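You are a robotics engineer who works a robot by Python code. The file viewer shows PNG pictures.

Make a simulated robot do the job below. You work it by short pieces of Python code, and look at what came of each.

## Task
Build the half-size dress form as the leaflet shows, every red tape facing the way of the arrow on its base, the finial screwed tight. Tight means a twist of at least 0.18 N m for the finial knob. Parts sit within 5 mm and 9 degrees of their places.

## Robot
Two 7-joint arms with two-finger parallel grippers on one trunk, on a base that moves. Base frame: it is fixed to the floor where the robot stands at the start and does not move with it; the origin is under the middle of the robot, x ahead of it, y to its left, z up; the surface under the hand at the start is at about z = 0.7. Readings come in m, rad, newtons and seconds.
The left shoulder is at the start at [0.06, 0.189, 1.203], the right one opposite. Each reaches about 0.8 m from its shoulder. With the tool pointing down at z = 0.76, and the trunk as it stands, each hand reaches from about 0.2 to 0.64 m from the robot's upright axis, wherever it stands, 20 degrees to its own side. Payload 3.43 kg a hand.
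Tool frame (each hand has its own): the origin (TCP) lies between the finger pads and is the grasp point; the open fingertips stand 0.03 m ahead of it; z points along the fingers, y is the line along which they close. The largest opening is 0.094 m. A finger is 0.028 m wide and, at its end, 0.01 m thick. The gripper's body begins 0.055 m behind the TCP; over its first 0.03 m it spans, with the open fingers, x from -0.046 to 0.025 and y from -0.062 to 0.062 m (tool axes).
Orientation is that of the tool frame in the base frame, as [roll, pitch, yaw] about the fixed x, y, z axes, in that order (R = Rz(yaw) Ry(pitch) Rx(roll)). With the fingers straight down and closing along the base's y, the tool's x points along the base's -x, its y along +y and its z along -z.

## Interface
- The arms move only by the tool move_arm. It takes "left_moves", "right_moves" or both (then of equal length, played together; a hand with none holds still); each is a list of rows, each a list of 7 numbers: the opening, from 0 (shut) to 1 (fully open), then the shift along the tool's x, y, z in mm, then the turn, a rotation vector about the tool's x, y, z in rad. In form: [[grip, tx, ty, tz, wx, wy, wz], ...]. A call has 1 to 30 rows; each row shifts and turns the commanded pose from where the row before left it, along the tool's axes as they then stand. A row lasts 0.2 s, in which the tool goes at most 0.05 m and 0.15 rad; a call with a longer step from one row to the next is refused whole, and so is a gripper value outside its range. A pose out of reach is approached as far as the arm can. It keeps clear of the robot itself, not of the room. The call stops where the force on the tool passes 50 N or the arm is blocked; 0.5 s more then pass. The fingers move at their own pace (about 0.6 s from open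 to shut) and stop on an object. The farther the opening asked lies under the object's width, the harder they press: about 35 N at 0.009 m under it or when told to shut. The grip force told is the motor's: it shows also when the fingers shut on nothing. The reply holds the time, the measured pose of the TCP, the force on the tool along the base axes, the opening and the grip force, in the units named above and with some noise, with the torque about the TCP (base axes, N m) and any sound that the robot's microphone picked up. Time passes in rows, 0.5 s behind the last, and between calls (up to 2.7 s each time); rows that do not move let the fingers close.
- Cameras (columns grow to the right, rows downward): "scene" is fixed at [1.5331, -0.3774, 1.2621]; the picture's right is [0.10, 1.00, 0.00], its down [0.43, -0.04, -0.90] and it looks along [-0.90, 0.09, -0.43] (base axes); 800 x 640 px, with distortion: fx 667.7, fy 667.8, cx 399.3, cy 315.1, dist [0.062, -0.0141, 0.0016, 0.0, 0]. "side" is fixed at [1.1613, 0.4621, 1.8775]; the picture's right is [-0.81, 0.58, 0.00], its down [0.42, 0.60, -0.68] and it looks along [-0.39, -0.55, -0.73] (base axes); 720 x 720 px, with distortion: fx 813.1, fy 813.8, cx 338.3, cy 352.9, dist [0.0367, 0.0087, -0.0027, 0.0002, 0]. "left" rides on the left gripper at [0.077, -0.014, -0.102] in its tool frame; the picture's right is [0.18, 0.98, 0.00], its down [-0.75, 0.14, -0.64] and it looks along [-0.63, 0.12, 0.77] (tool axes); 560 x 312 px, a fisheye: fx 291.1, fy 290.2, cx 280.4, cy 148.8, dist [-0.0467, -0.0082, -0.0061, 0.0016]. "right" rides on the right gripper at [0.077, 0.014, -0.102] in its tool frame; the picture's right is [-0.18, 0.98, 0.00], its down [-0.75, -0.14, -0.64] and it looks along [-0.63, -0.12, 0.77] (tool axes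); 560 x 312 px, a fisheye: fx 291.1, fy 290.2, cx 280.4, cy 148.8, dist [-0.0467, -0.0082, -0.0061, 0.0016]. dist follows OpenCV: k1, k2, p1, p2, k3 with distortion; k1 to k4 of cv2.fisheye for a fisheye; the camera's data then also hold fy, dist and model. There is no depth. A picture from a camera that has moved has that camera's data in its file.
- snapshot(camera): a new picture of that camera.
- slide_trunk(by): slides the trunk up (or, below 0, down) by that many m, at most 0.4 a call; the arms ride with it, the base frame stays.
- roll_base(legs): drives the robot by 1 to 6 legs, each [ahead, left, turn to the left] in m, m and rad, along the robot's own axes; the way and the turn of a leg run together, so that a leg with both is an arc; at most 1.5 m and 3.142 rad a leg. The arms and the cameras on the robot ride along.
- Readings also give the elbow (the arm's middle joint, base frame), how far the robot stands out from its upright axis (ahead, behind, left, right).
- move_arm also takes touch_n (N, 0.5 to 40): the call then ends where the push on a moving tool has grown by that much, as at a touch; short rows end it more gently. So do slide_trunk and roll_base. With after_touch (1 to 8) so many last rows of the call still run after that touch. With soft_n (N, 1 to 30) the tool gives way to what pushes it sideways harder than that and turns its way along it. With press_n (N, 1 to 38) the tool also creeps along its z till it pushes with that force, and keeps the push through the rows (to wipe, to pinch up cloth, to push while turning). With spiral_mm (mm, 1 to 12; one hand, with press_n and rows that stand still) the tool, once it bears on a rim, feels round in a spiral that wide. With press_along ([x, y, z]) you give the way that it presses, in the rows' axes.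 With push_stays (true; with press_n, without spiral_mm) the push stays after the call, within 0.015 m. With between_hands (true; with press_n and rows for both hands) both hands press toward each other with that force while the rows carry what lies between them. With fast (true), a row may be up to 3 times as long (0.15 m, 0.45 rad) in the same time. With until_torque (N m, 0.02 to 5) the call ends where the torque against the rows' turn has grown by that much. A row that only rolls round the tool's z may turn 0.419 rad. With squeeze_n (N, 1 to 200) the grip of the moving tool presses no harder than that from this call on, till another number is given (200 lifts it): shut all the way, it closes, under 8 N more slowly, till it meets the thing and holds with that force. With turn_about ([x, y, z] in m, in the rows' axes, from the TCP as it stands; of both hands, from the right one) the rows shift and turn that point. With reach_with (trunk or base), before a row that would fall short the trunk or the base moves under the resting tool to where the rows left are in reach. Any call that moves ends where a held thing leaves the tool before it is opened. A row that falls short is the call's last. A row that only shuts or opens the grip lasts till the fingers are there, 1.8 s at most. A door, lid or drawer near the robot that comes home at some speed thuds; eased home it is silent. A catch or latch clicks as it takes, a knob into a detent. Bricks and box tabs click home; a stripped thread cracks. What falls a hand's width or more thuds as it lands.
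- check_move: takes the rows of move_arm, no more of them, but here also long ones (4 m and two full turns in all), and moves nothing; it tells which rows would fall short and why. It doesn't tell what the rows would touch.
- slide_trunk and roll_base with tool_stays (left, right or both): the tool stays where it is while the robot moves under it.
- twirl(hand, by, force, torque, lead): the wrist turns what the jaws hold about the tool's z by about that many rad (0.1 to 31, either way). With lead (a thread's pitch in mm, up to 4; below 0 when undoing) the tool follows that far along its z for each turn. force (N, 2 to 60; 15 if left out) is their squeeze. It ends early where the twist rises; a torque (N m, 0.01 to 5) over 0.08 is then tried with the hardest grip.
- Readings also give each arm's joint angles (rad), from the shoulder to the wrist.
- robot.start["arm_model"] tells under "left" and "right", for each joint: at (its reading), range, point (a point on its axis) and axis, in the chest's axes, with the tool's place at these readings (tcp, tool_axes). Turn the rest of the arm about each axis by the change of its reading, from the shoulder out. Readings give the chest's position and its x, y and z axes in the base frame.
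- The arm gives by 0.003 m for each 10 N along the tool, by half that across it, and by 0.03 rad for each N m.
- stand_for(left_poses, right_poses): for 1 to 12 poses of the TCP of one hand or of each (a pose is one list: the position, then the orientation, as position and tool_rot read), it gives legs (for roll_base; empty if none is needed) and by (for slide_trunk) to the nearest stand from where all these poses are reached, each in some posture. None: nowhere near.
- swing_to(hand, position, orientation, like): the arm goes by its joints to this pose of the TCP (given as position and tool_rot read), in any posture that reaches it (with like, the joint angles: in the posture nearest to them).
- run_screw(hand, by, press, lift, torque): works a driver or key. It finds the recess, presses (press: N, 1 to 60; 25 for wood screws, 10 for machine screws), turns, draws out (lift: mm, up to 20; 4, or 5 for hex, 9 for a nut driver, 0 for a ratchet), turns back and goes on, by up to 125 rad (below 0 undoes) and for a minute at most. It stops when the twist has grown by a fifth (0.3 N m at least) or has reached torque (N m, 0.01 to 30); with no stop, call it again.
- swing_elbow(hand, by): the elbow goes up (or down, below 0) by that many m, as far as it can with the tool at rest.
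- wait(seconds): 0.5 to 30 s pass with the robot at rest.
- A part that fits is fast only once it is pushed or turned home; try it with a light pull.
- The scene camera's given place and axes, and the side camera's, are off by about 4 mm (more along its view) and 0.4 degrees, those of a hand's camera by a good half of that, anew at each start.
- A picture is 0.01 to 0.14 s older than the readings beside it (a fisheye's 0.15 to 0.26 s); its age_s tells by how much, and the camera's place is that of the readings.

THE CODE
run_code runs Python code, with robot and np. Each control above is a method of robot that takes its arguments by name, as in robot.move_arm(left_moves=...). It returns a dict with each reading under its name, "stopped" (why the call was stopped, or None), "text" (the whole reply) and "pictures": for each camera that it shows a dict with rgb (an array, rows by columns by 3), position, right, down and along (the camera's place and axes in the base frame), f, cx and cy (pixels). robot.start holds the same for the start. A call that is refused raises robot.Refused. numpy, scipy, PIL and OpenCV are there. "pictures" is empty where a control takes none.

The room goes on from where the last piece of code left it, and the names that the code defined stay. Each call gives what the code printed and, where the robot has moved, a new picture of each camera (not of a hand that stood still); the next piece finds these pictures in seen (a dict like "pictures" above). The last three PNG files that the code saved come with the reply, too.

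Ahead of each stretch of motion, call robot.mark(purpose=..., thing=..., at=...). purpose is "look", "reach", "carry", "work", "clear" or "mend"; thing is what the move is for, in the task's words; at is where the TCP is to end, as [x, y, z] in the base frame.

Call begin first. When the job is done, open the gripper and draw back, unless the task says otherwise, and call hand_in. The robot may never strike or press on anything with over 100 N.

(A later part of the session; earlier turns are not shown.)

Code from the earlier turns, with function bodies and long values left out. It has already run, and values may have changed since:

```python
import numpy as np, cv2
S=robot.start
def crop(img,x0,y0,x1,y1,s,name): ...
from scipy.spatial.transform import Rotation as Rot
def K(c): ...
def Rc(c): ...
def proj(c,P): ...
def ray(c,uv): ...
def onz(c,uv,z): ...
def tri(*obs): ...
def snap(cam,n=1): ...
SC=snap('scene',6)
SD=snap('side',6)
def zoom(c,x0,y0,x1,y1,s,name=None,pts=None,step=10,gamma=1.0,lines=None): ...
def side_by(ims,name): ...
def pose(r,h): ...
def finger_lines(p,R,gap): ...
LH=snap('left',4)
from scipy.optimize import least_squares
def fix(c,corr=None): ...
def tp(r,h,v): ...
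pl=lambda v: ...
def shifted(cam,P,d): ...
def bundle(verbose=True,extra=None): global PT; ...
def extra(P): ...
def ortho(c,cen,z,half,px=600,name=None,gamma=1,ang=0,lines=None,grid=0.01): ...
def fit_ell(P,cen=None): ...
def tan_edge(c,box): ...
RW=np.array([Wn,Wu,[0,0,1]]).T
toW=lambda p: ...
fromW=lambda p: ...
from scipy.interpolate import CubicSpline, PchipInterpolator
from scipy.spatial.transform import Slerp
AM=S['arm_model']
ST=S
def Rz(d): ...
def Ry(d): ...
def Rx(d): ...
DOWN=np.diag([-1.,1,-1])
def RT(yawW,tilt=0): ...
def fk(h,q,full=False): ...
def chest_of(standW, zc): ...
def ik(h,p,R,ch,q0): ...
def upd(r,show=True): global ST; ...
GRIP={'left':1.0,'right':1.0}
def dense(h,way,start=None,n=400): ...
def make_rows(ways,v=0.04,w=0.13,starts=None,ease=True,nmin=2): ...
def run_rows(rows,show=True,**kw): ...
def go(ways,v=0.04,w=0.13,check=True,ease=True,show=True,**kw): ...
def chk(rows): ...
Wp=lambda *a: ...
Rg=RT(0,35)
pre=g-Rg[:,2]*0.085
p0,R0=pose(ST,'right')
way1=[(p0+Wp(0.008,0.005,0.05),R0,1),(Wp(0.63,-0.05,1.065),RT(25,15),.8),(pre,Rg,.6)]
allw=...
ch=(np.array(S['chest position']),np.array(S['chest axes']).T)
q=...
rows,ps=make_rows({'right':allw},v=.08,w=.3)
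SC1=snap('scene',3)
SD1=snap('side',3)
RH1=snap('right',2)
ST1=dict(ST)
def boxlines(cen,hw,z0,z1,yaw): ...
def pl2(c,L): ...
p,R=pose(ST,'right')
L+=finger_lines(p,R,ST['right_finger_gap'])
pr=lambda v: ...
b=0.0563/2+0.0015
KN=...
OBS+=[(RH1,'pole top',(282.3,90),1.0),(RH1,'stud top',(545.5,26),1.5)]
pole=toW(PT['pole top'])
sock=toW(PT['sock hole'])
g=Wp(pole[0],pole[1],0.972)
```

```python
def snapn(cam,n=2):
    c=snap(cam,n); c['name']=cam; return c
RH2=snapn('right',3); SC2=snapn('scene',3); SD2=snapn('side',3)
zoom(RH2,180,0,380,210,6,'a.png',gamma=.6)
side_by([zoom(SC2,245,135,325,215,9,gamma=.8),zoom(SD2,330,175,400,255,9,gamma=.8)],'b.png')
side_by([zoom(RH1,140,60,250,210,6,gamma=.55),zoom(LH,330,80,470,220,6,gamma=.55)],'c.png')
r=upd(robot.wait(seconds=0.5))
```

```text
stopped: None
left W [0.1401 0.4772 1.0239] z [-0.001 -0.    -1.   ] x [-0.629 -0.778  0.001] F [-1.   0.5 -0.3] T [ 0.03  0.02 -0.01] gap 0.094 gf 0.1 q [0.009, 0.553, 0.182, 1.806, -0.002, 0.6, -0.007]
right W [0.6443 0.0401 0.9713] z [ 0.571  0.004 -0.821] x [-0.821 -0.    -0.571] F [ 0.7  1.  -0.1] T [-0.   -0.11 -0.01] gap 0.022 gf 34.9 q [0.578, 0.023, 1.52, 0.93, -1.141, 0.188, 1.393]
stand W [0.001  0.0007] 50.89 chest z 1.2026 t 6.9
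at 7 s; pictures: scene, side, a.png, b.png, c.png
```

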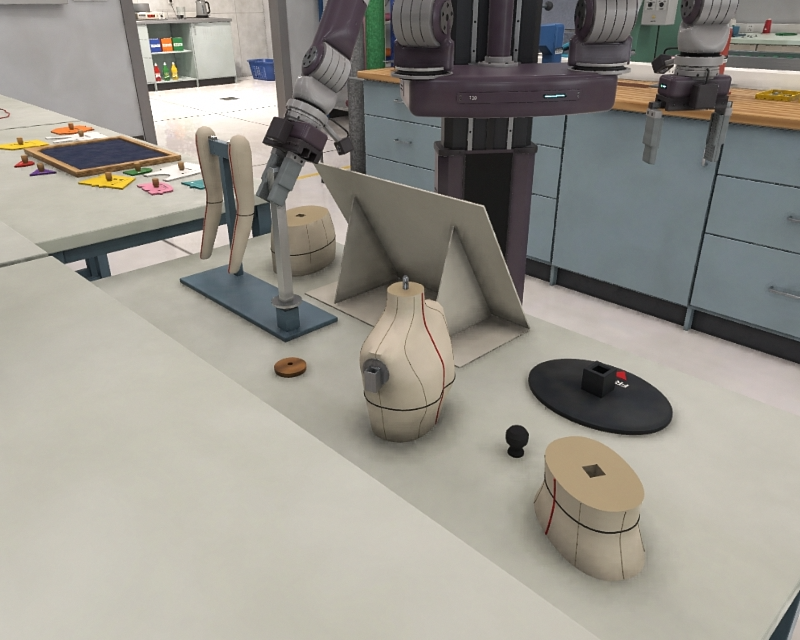

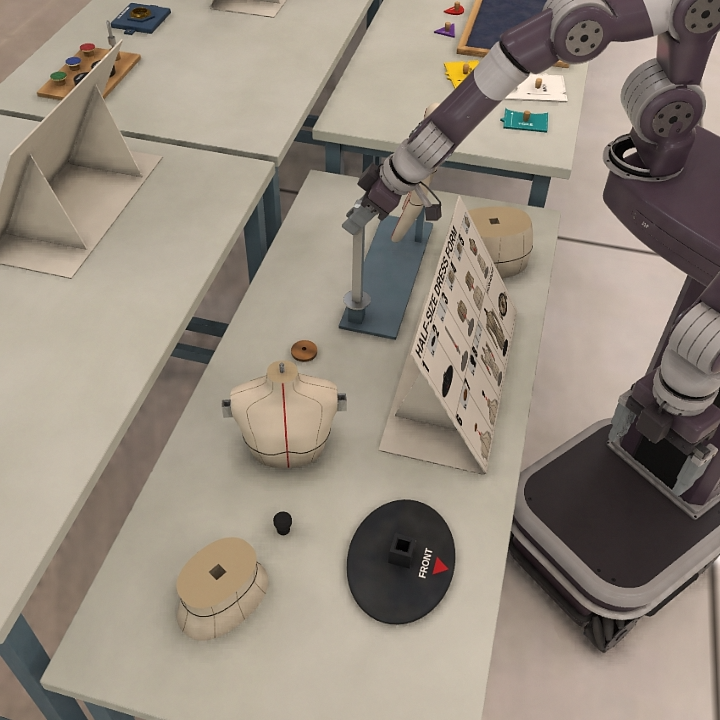

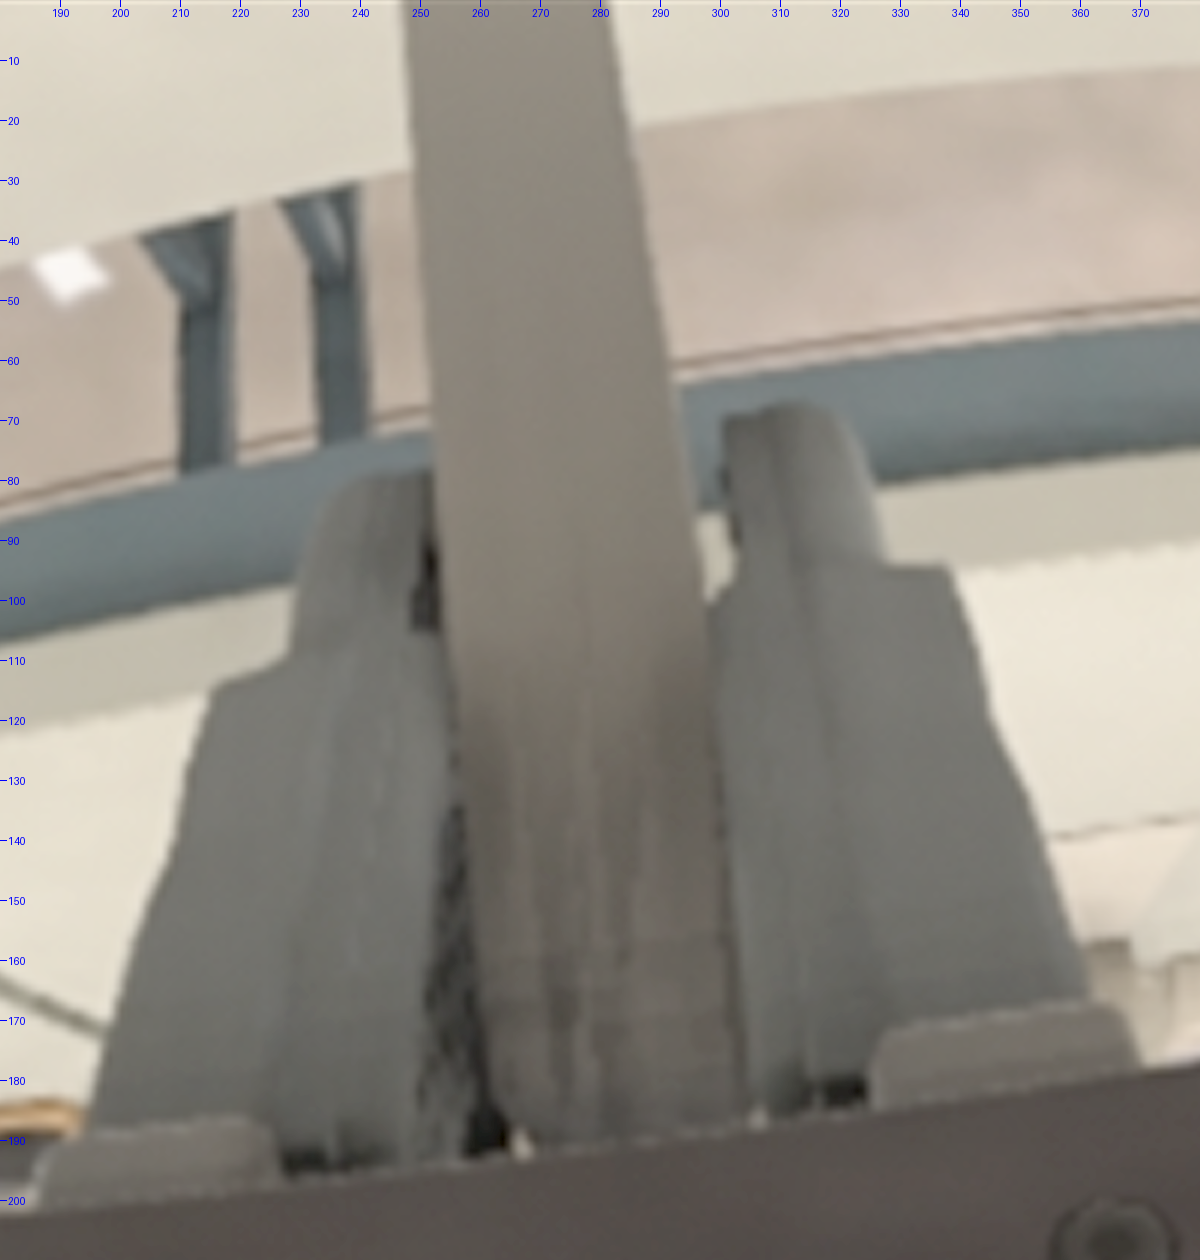

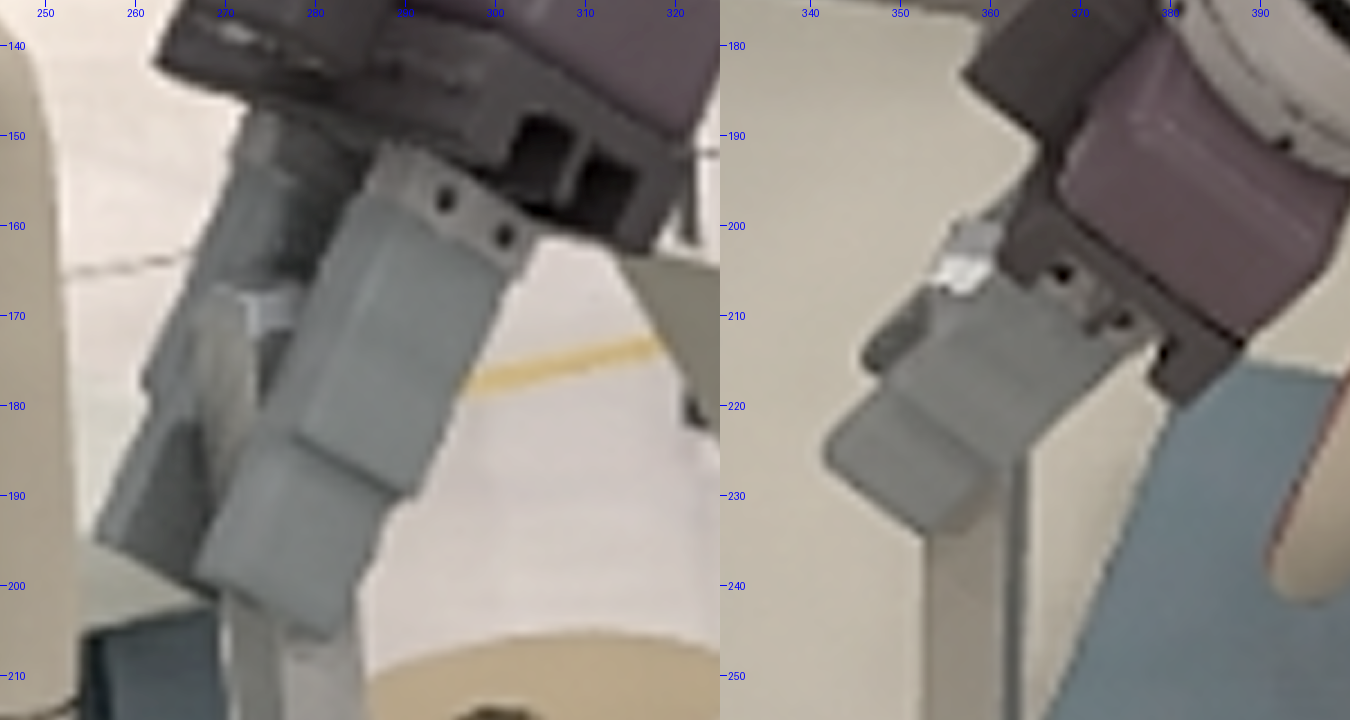

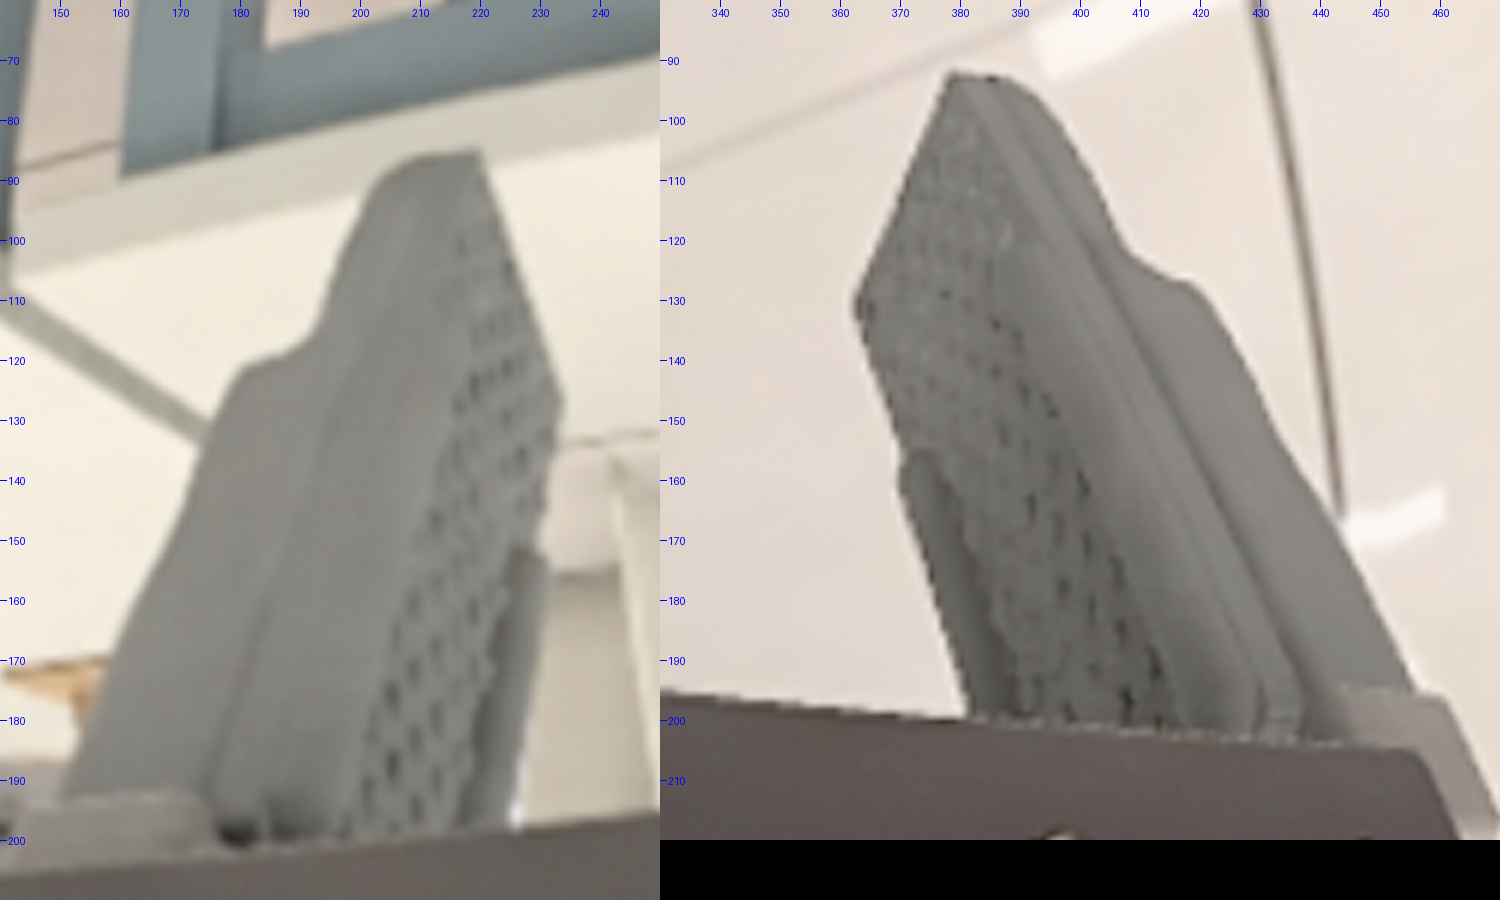

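```python
p,R=pose(ST,'right'); G_POLE=(p.copy(),R.copy())
off=R.T@(Wp(0.6457,0.0414,0.7637)-p); print('collar in tool',off)
Rs=Rz(88.7)@R
tgt=Wp(sock[0],sock[1],0.825)-Rs@off
print(toW(tgt))
robot.mark(purpose='carry',thing='pole',at=(tgt-[0,0,.065]).tolist())
way=[(p+[0,0,.03],R,0),(p+[0,0,.075],R,0),(Wp(0.62,0.13,1.135),Rz(15)@R,0),(Wp(0.575,0.30,1.155),Rz(45)@R,0),(Wp(0.535,0.45,1.14),Rz(75)@R,0),(tgt+Wp(0.01,-0.01,0.045),Rs,0),(tgt,Rs,0)]
rows,ps=make_rows({'right':way},v=.035); chk(rows)
r=run_rows(rows)
SC3=snapn('scene',3); SD3=snapn('side',3)
p,R=pose(ST,'right'); col=p+R@off
L=boxlines(col,.008,col[2]-.055,col[2],37.7)+boxlines(PT['sock hole'],.0093,.7475,.7475,37.7)
side_by([zoom(SC3,565,295,645,405,9,gamma=.7,lines=pl2(SC3,L)),zoom(SD3,370,475,450,575,9,gamma=.7,lines=pl2(SD3,L))],'a.png')
side_by([zoom(SC3,565,295,645,405,9,gamma=.7),zoom(SD3,370,475,450,575,9,gamma=.7)],'b.png')
```

```text
collar in tool [0.1174 0.0007 0.1712]
[0.4422 0.5434 1.0326]
23 rows: every row is in reach
stopped: None
  | right joints allow a turn about the tool's z of: [3.665, -2.269]
left W [0.1382 0.4785 1.0223] z [ 0.001 -0.002 -1.   ] x [-0.629 -0.778  0.001] F [ 0.3 -0.5 -0.4] T [-0.02  0.02  0.04] gap 0.094 gf 0.0 q [0.009, 0.55, 0.182, 1.812, -0.002, 0.599, -0.007]
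right W [0.4431 0.5415 1.0331] z [ 0.01   0.574 -0.819] x [-0.015 -0.819 -0.574] F [-0.8 -0.2 -0.9] T [ 0.01 -0.01 -0.01] gap 0.022 gf 35.0 q [-0.206, 1.063, 0.195, 0.785, 0.469, 0.586, -0.782]
stand W [0.001  0.0007] 50.89 chest z 1.2028 t 12.5
at 13 s; pictures: scene, right, side, a.png, b.png
```

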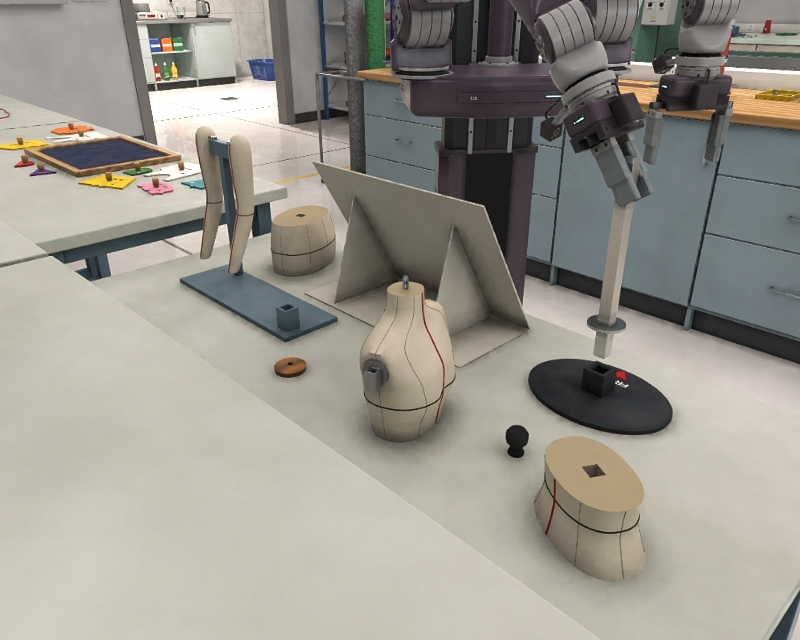

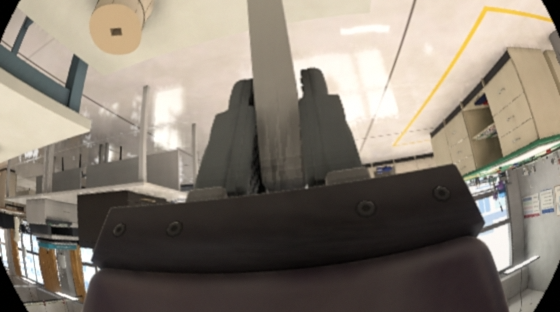

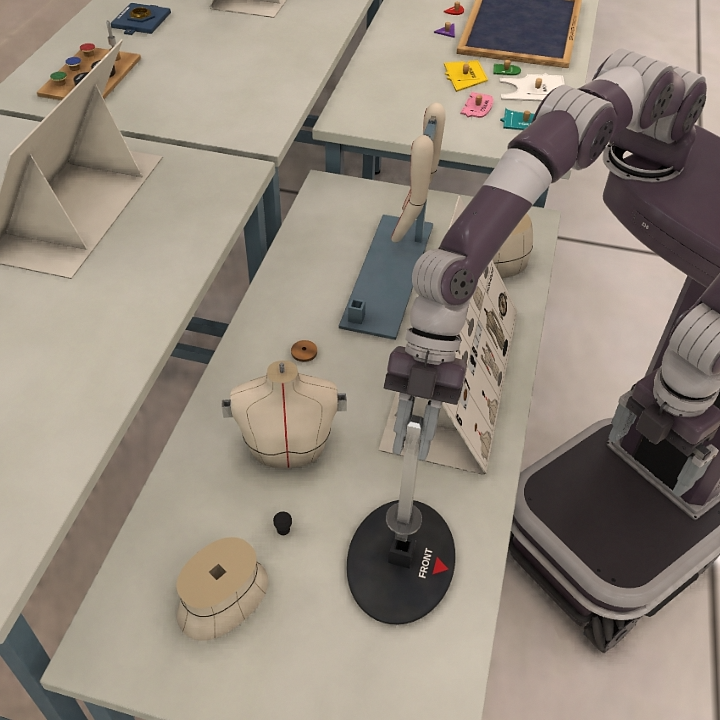

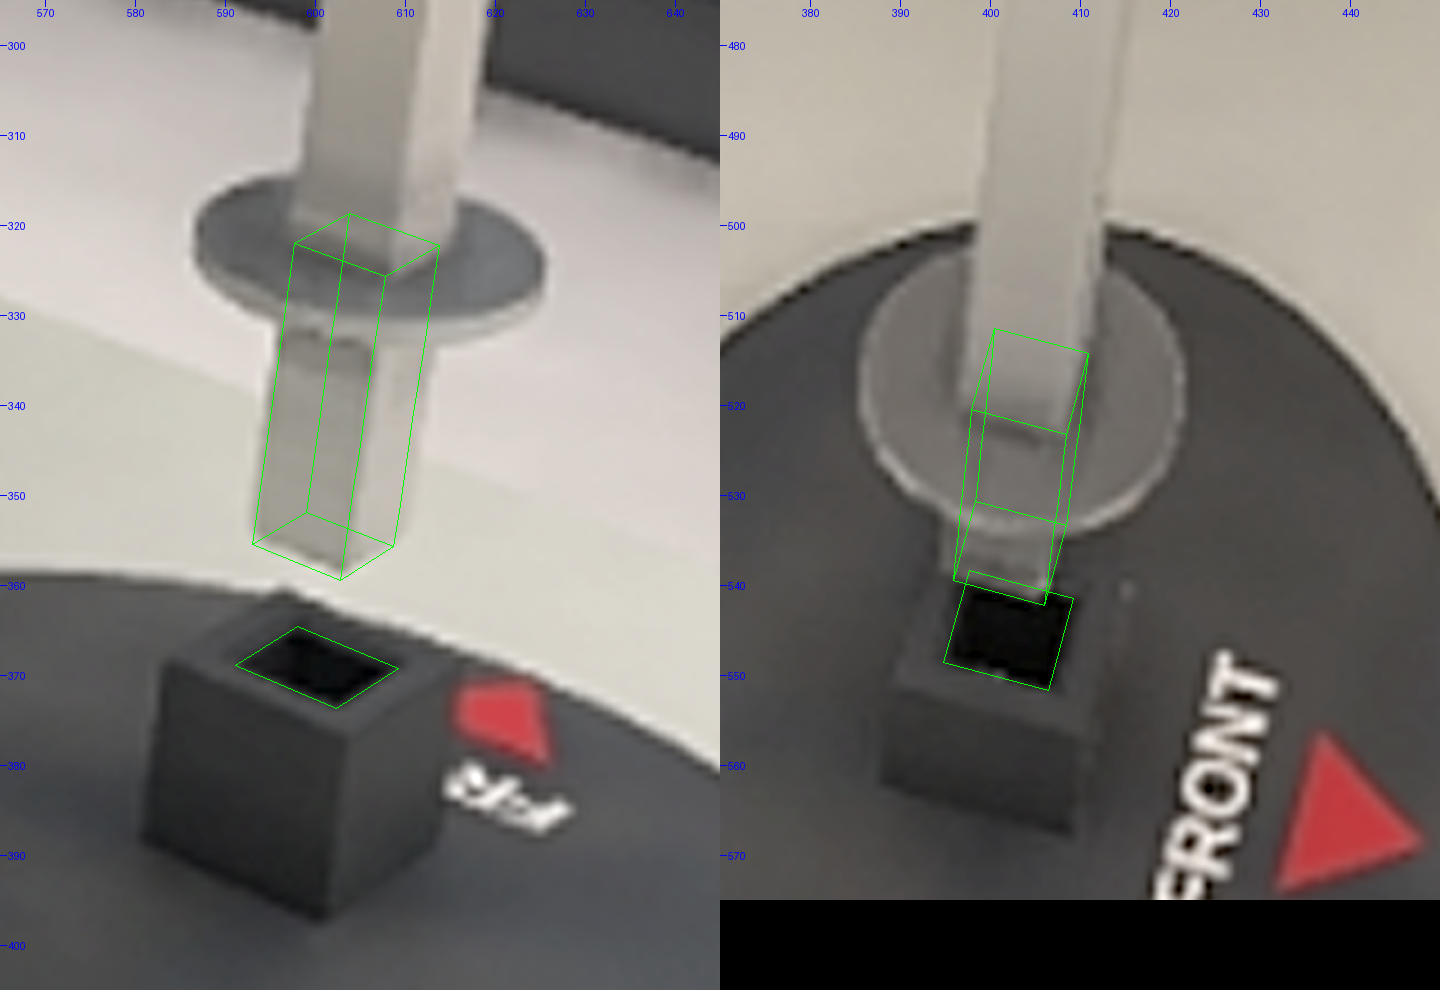

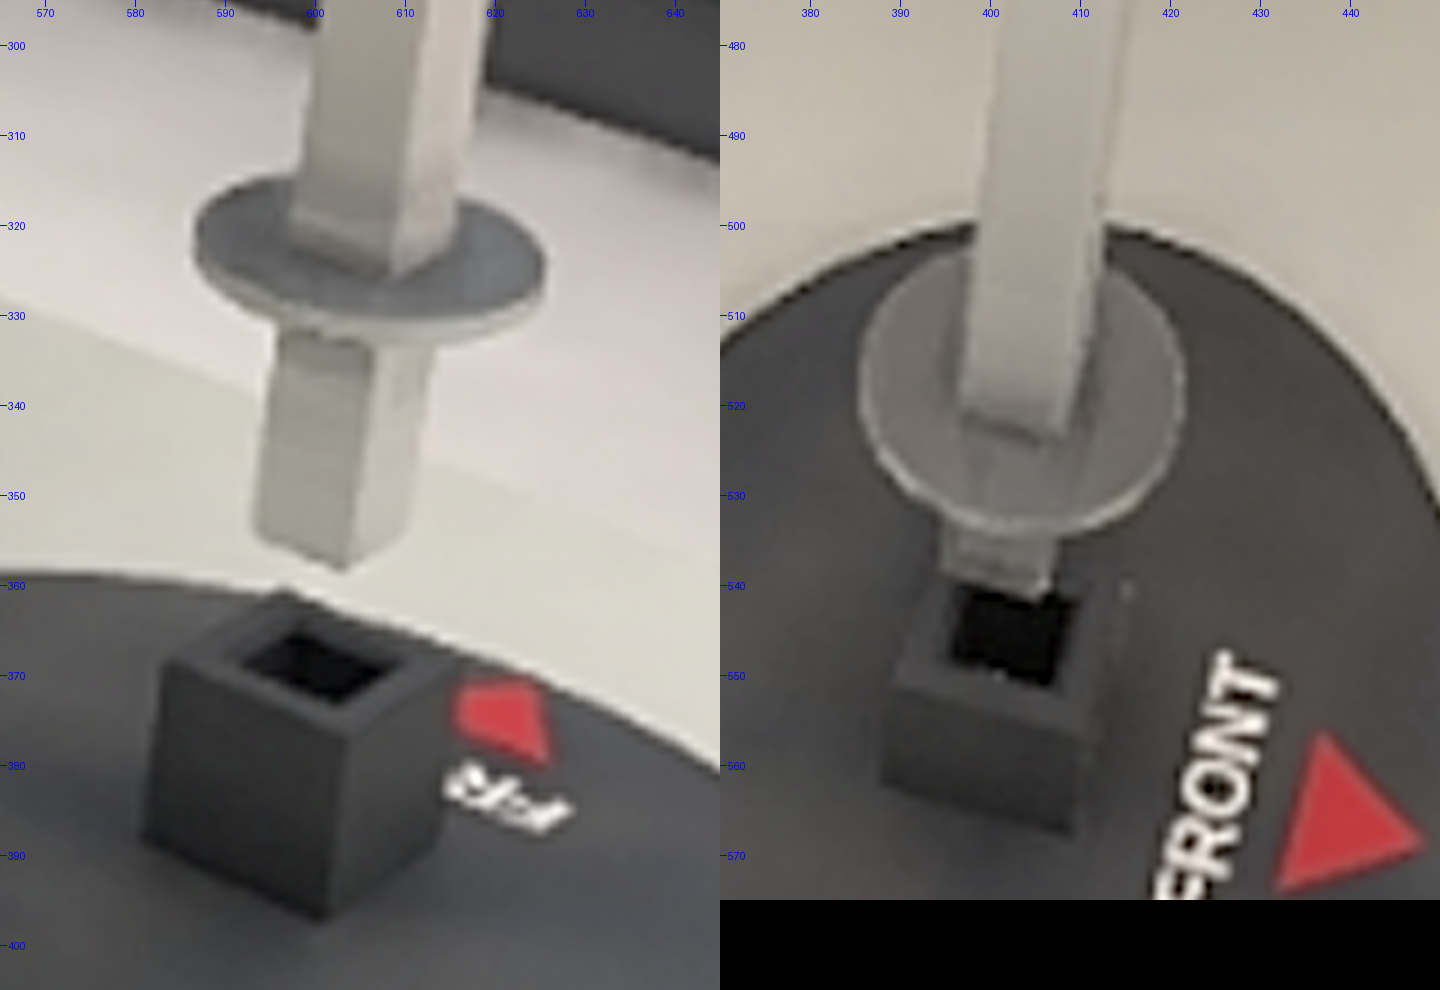

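```python
sc,sd=fix(SC),fix(SD)
c1,e=tri((sc,(606.1,322.6)),(sd,(403.6,517.5))); print('collar',toW(c1),e,'pred',toW(col))
hs,e=tri((sc,(600.5,369.2)),(sd,(402.2,545.0))); print('hole',toW(hs),e)
def atz(c,uv,z): return toW(onz(c,uv,z))
a,e=tri((sc,(603.1,358.4)),(sd,(394.3,538.4))); print('foot corner +X+Y',toW(a),e)
z=a[2]; print(atz(sc,(592.8,354.6),z),atz(sc,(610.2,354.2),z),atz(sd,(406.5,541.6),z))
z=hs[2]; print('hole corners',[atz(sc,u,z) for u in ((591.3,368.8),(602.7,373.4),(609.8,369.3),(598.4,365))],[atz(sd,u,z) for u in ((395.2,548.6),(406.8,551.4))])
a,e=tri((sc,(627.8,158.5)),(sd,(414,424.5))); print(toW(a),e)
side_by([zoom(SC3,595,130,665,230,9,gamma=.7),zoom(SD3,385,400,445,480,9,gamma=.7)],'a.png')
side_by([zoom(SC3,190,115,345,285,5.5),zoom(SD3,385,95,460,250,6)],'b.png')
```

```text
collar [0.4435 0.5445 0.8257] [0.0002, 0.0002] pred [0.4423 0.5435 0.8255]
hole [0.4407 0.545  0.7475] [0.0002, 0.0002]
foot corner +X+Y [0.453  0.5525 0.774 ] [0.0003, 0.0003]
[0.4538 0.5367 0.774 ] [0.4348 0.5537 0.774 ] [0.434  0.5525 0.774 ]
hole corners [array([0.4494, 0.5351, 0.7475]), array([0.4493, 0.5538, 0.7475]), array([0.4313, 0.5549, 0.7475]), array([0.432 , 0.5366, 0.7475])] [array([0.4498, 0.5538, 0.7475]), array([0.4315, 0.5536, 0.7475])]
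[0.4449 0.5447 1.057 ] [0.0043, 0.0043]
at 13 s; pictures: a.png, b.png
```

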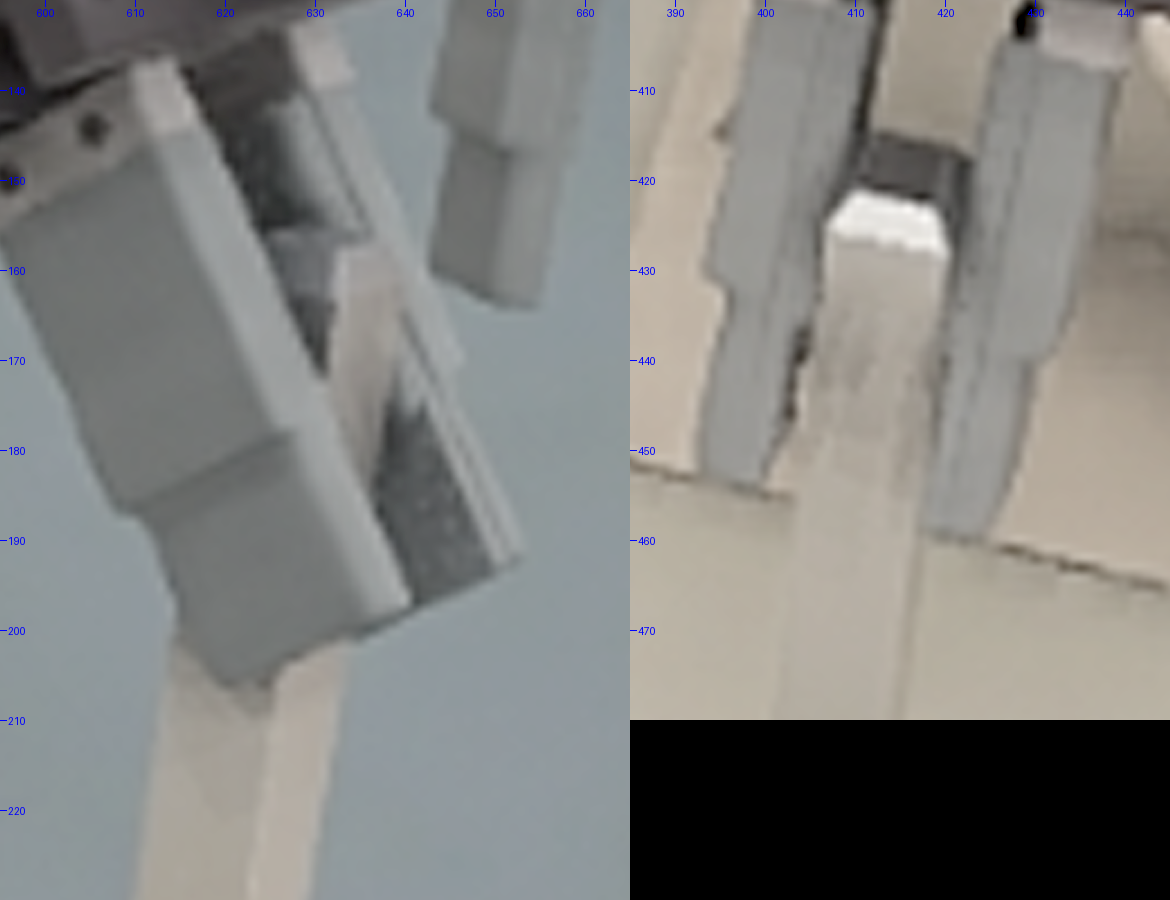

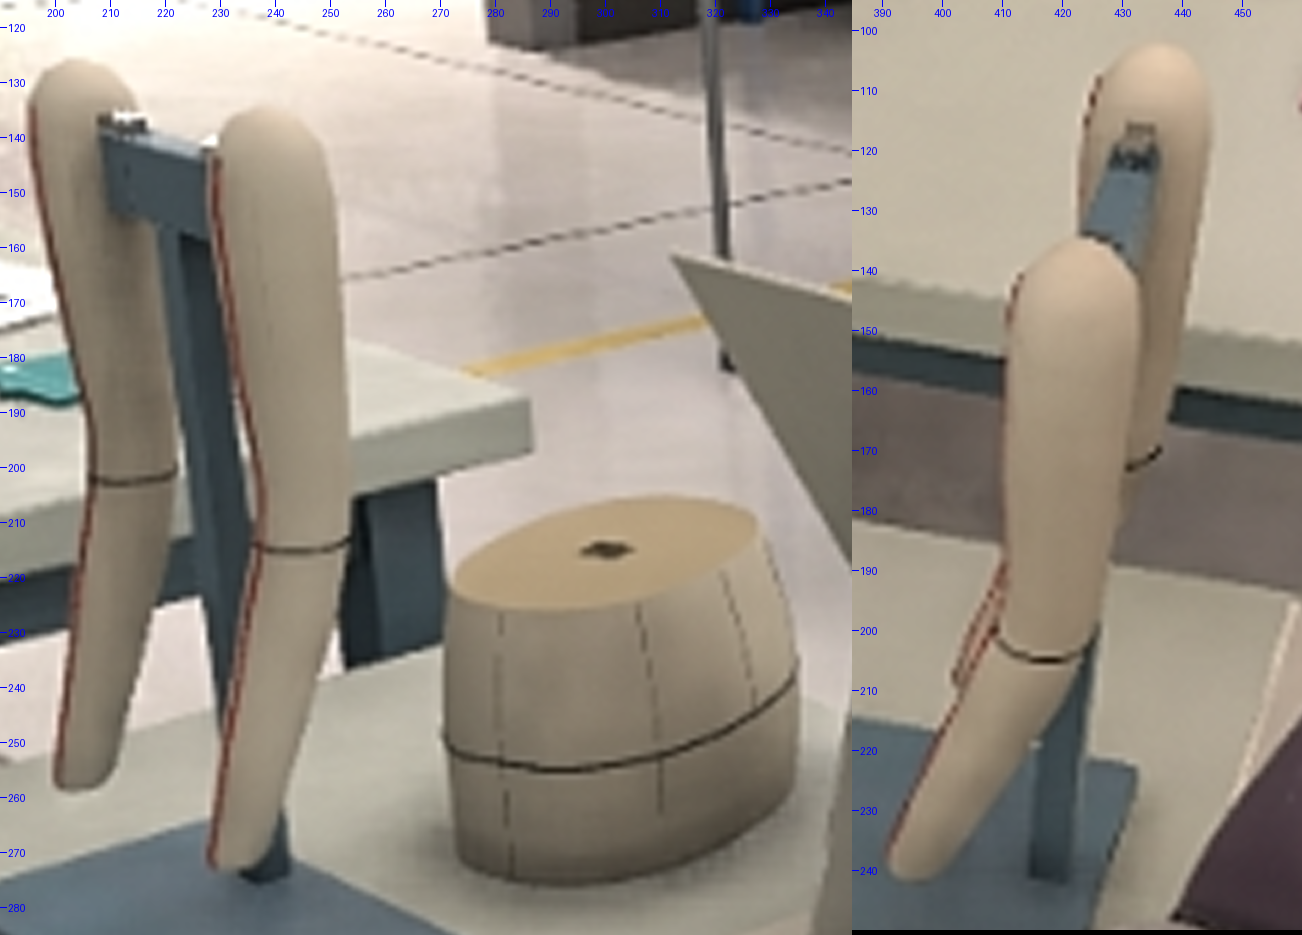

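```python
def rel(h,steps,R=None):
    "steps: list of (dW xyz, grip); rows with no turn"
    R=pose(ST,h)[1] if R is None else R
    return [[float(g),*(R.T@fromW(d)*1000).tolist(),0,0,0] for d,g in steps]
p,R=pose(ST,'right')
robot.mark(purpose='carry',thing='pole',at=(p+Wp(-.003,0,-.06)).tolist())
rows=rel('right',[([-.0031,.0003,-.010],0)]+[([0,0,-.005],0)]*12)
r=upd(robot.move_arm(right_moves=rows,touch_n=7))
SC4=snapn('scene',2); SD4=snapn('side',2)
side_by([zoom(SC4,565,315,645,405,9,gamma=.7),zoom(SD4,370,495,450,585,9,gamma=.7)],'a.png')
```

```text
stopped: stopped in row 13 (right hand): the force on the tool changed by as much as was asked; the commanded pose now lies on the row's line, as far along as the tool got
  | right joints allow a turn about the tool's z of: [3.84, -2.269]
  | stopped in row 13 (right hand): the force on the tool changed by as much as was asked; the commanded pose now lies on the row's line, as far along as the tool got
left W [0.1382 0.4787 1.0221] z [ 0.001 -0.002 -1.   ] x [-0.629 -0.778  0.001] F [-0.6 -0.4  1.1] T [ 0.02 -0.02  0.  ] gap 0.094 gf 0.1 q [0.009, 0.55, 0.182, 1.812, -0.002, 0.599, -0.007]
right W [0.4403 0.5445 0.9728] z [ 0.012  0.57  -0.821] x [-0.016 -0.821 -0.57 ] F [-0.4  0.2  0.1] T [ 0.05 -0.04  0.01] gap 0.022 gf 34.7 q [-0.213, 1.175, 0.227, 0.726, 0.527, 0.511, -0.846]
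stand W [0.0011 0.0008] 50.89 chest z 1.2027 t 15.9
at 16 s; pictures: scene, right, side, a.png
```

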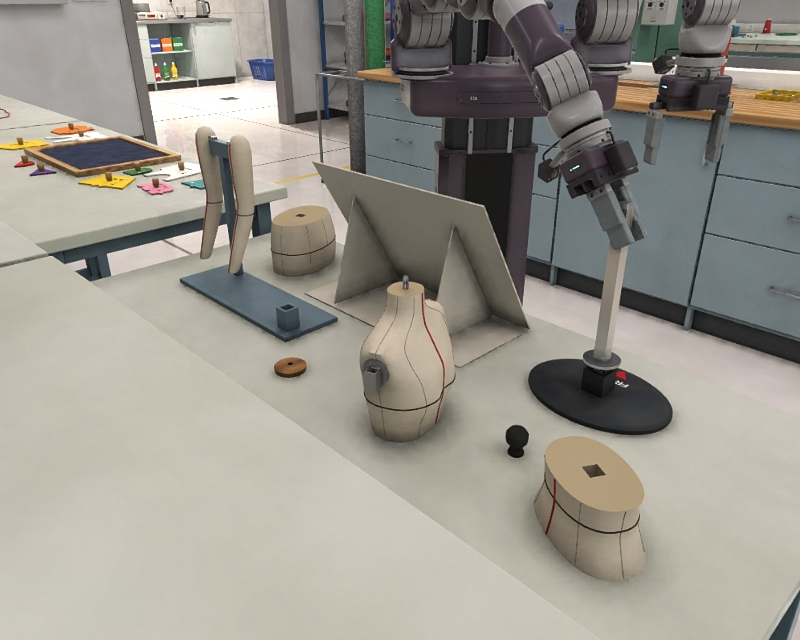

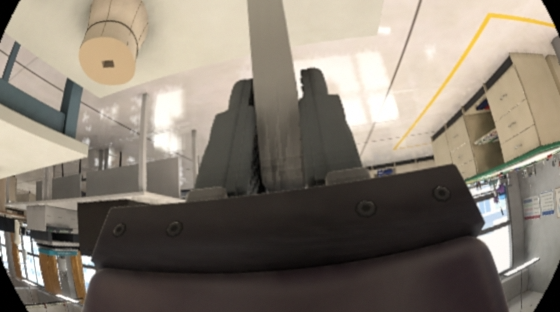

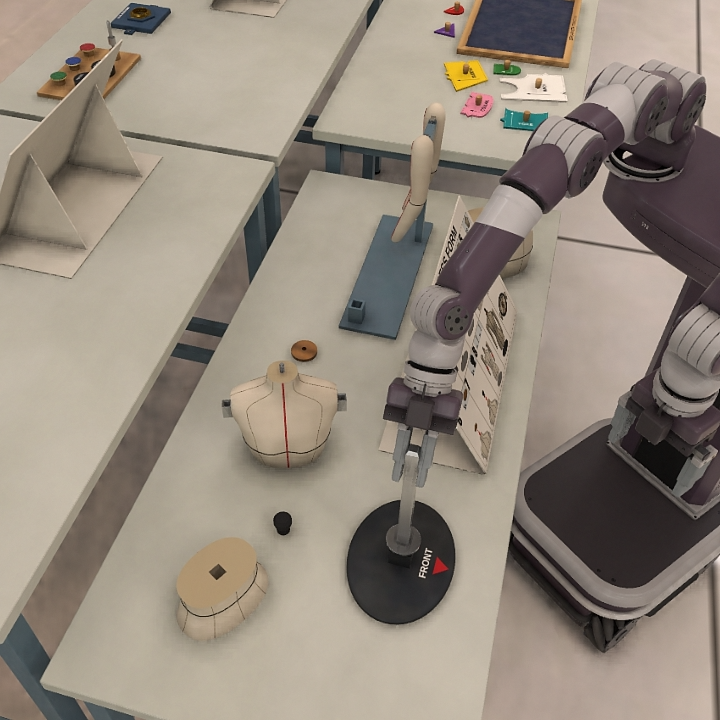

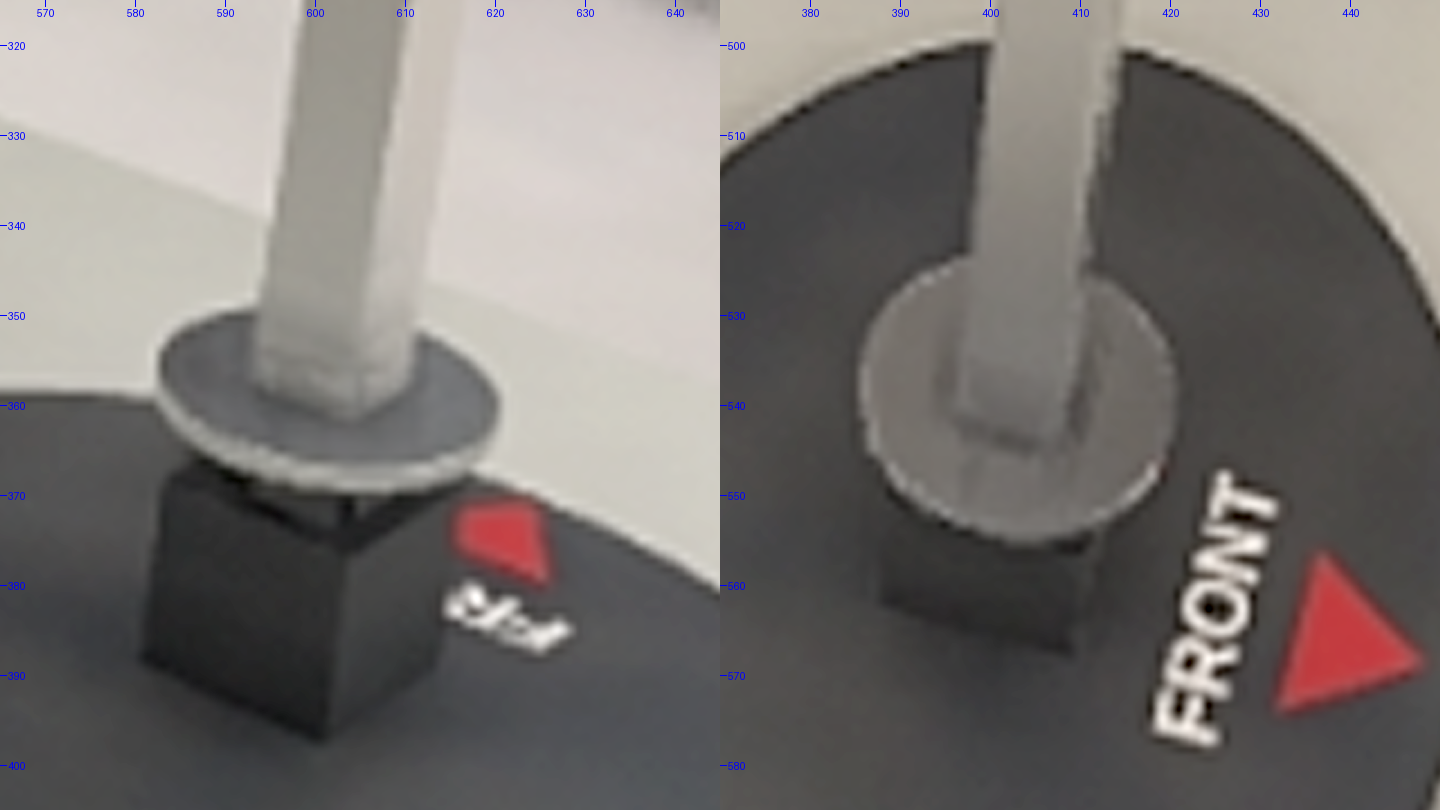

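```python
p,R=pose(ST,'right')
robot.mark(purpose='work',thing='pole',at=(p+Wp(0,0,-.003)).tolist())
r=upd(robot.move_arm(right_moves=rel('right',[([0,0,-.0015],0)]*10),touch_n=20))
SC4=snapn('scene',2); SD4=snapn('side',2)
side_by([zoom(SC4,565,315,645,405,9,gamma=.7),zoom(SD4,370,495,450,585,9,gamma=.7)],'a.png')
```

```text
stopped: stopped in row 9 (right hand): the force on the tool changed by as much as was asked; the commanded pose now lies on the row's line, as far along as the tool got
  | right joints allow a turn about the tool's z of: [3.84, -2.269]
  | stopped in row 9 (right hand): the force on the tool changed by as much as was asked; the commanded pose now lies on the row's line, as far along as the tool got
left W [0.138  0.478  1.0226] z [ 0.001 -0.002 -1.   ] x [-0.629 -0.778  0.001] F [-0.3 -1.   0.6] T [0.06 0.01 0.  ] gap 0.094 gf 0.1 q [0.009, 0.55, 0.182, 1.812, -0.002, 0.599, -0.007]
right W [0.4402 0.5448 0.974 ] z [ 0.012  0.571 -0.821] x [-0.016 -0.821 -0.571] F [-0.3  0.5  0.9] T [ 0.01 -0.02  0.02] gap 0.022 gf 34.7 q [-0.211, 1.178, 0.225, 0.721, 0.531, 0.513, -0.85]
stand W [0.0011 0.0008] 50.89 chest z 1.2032 t 18.2
at 18 s; pictures: scene, side, a.png
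```

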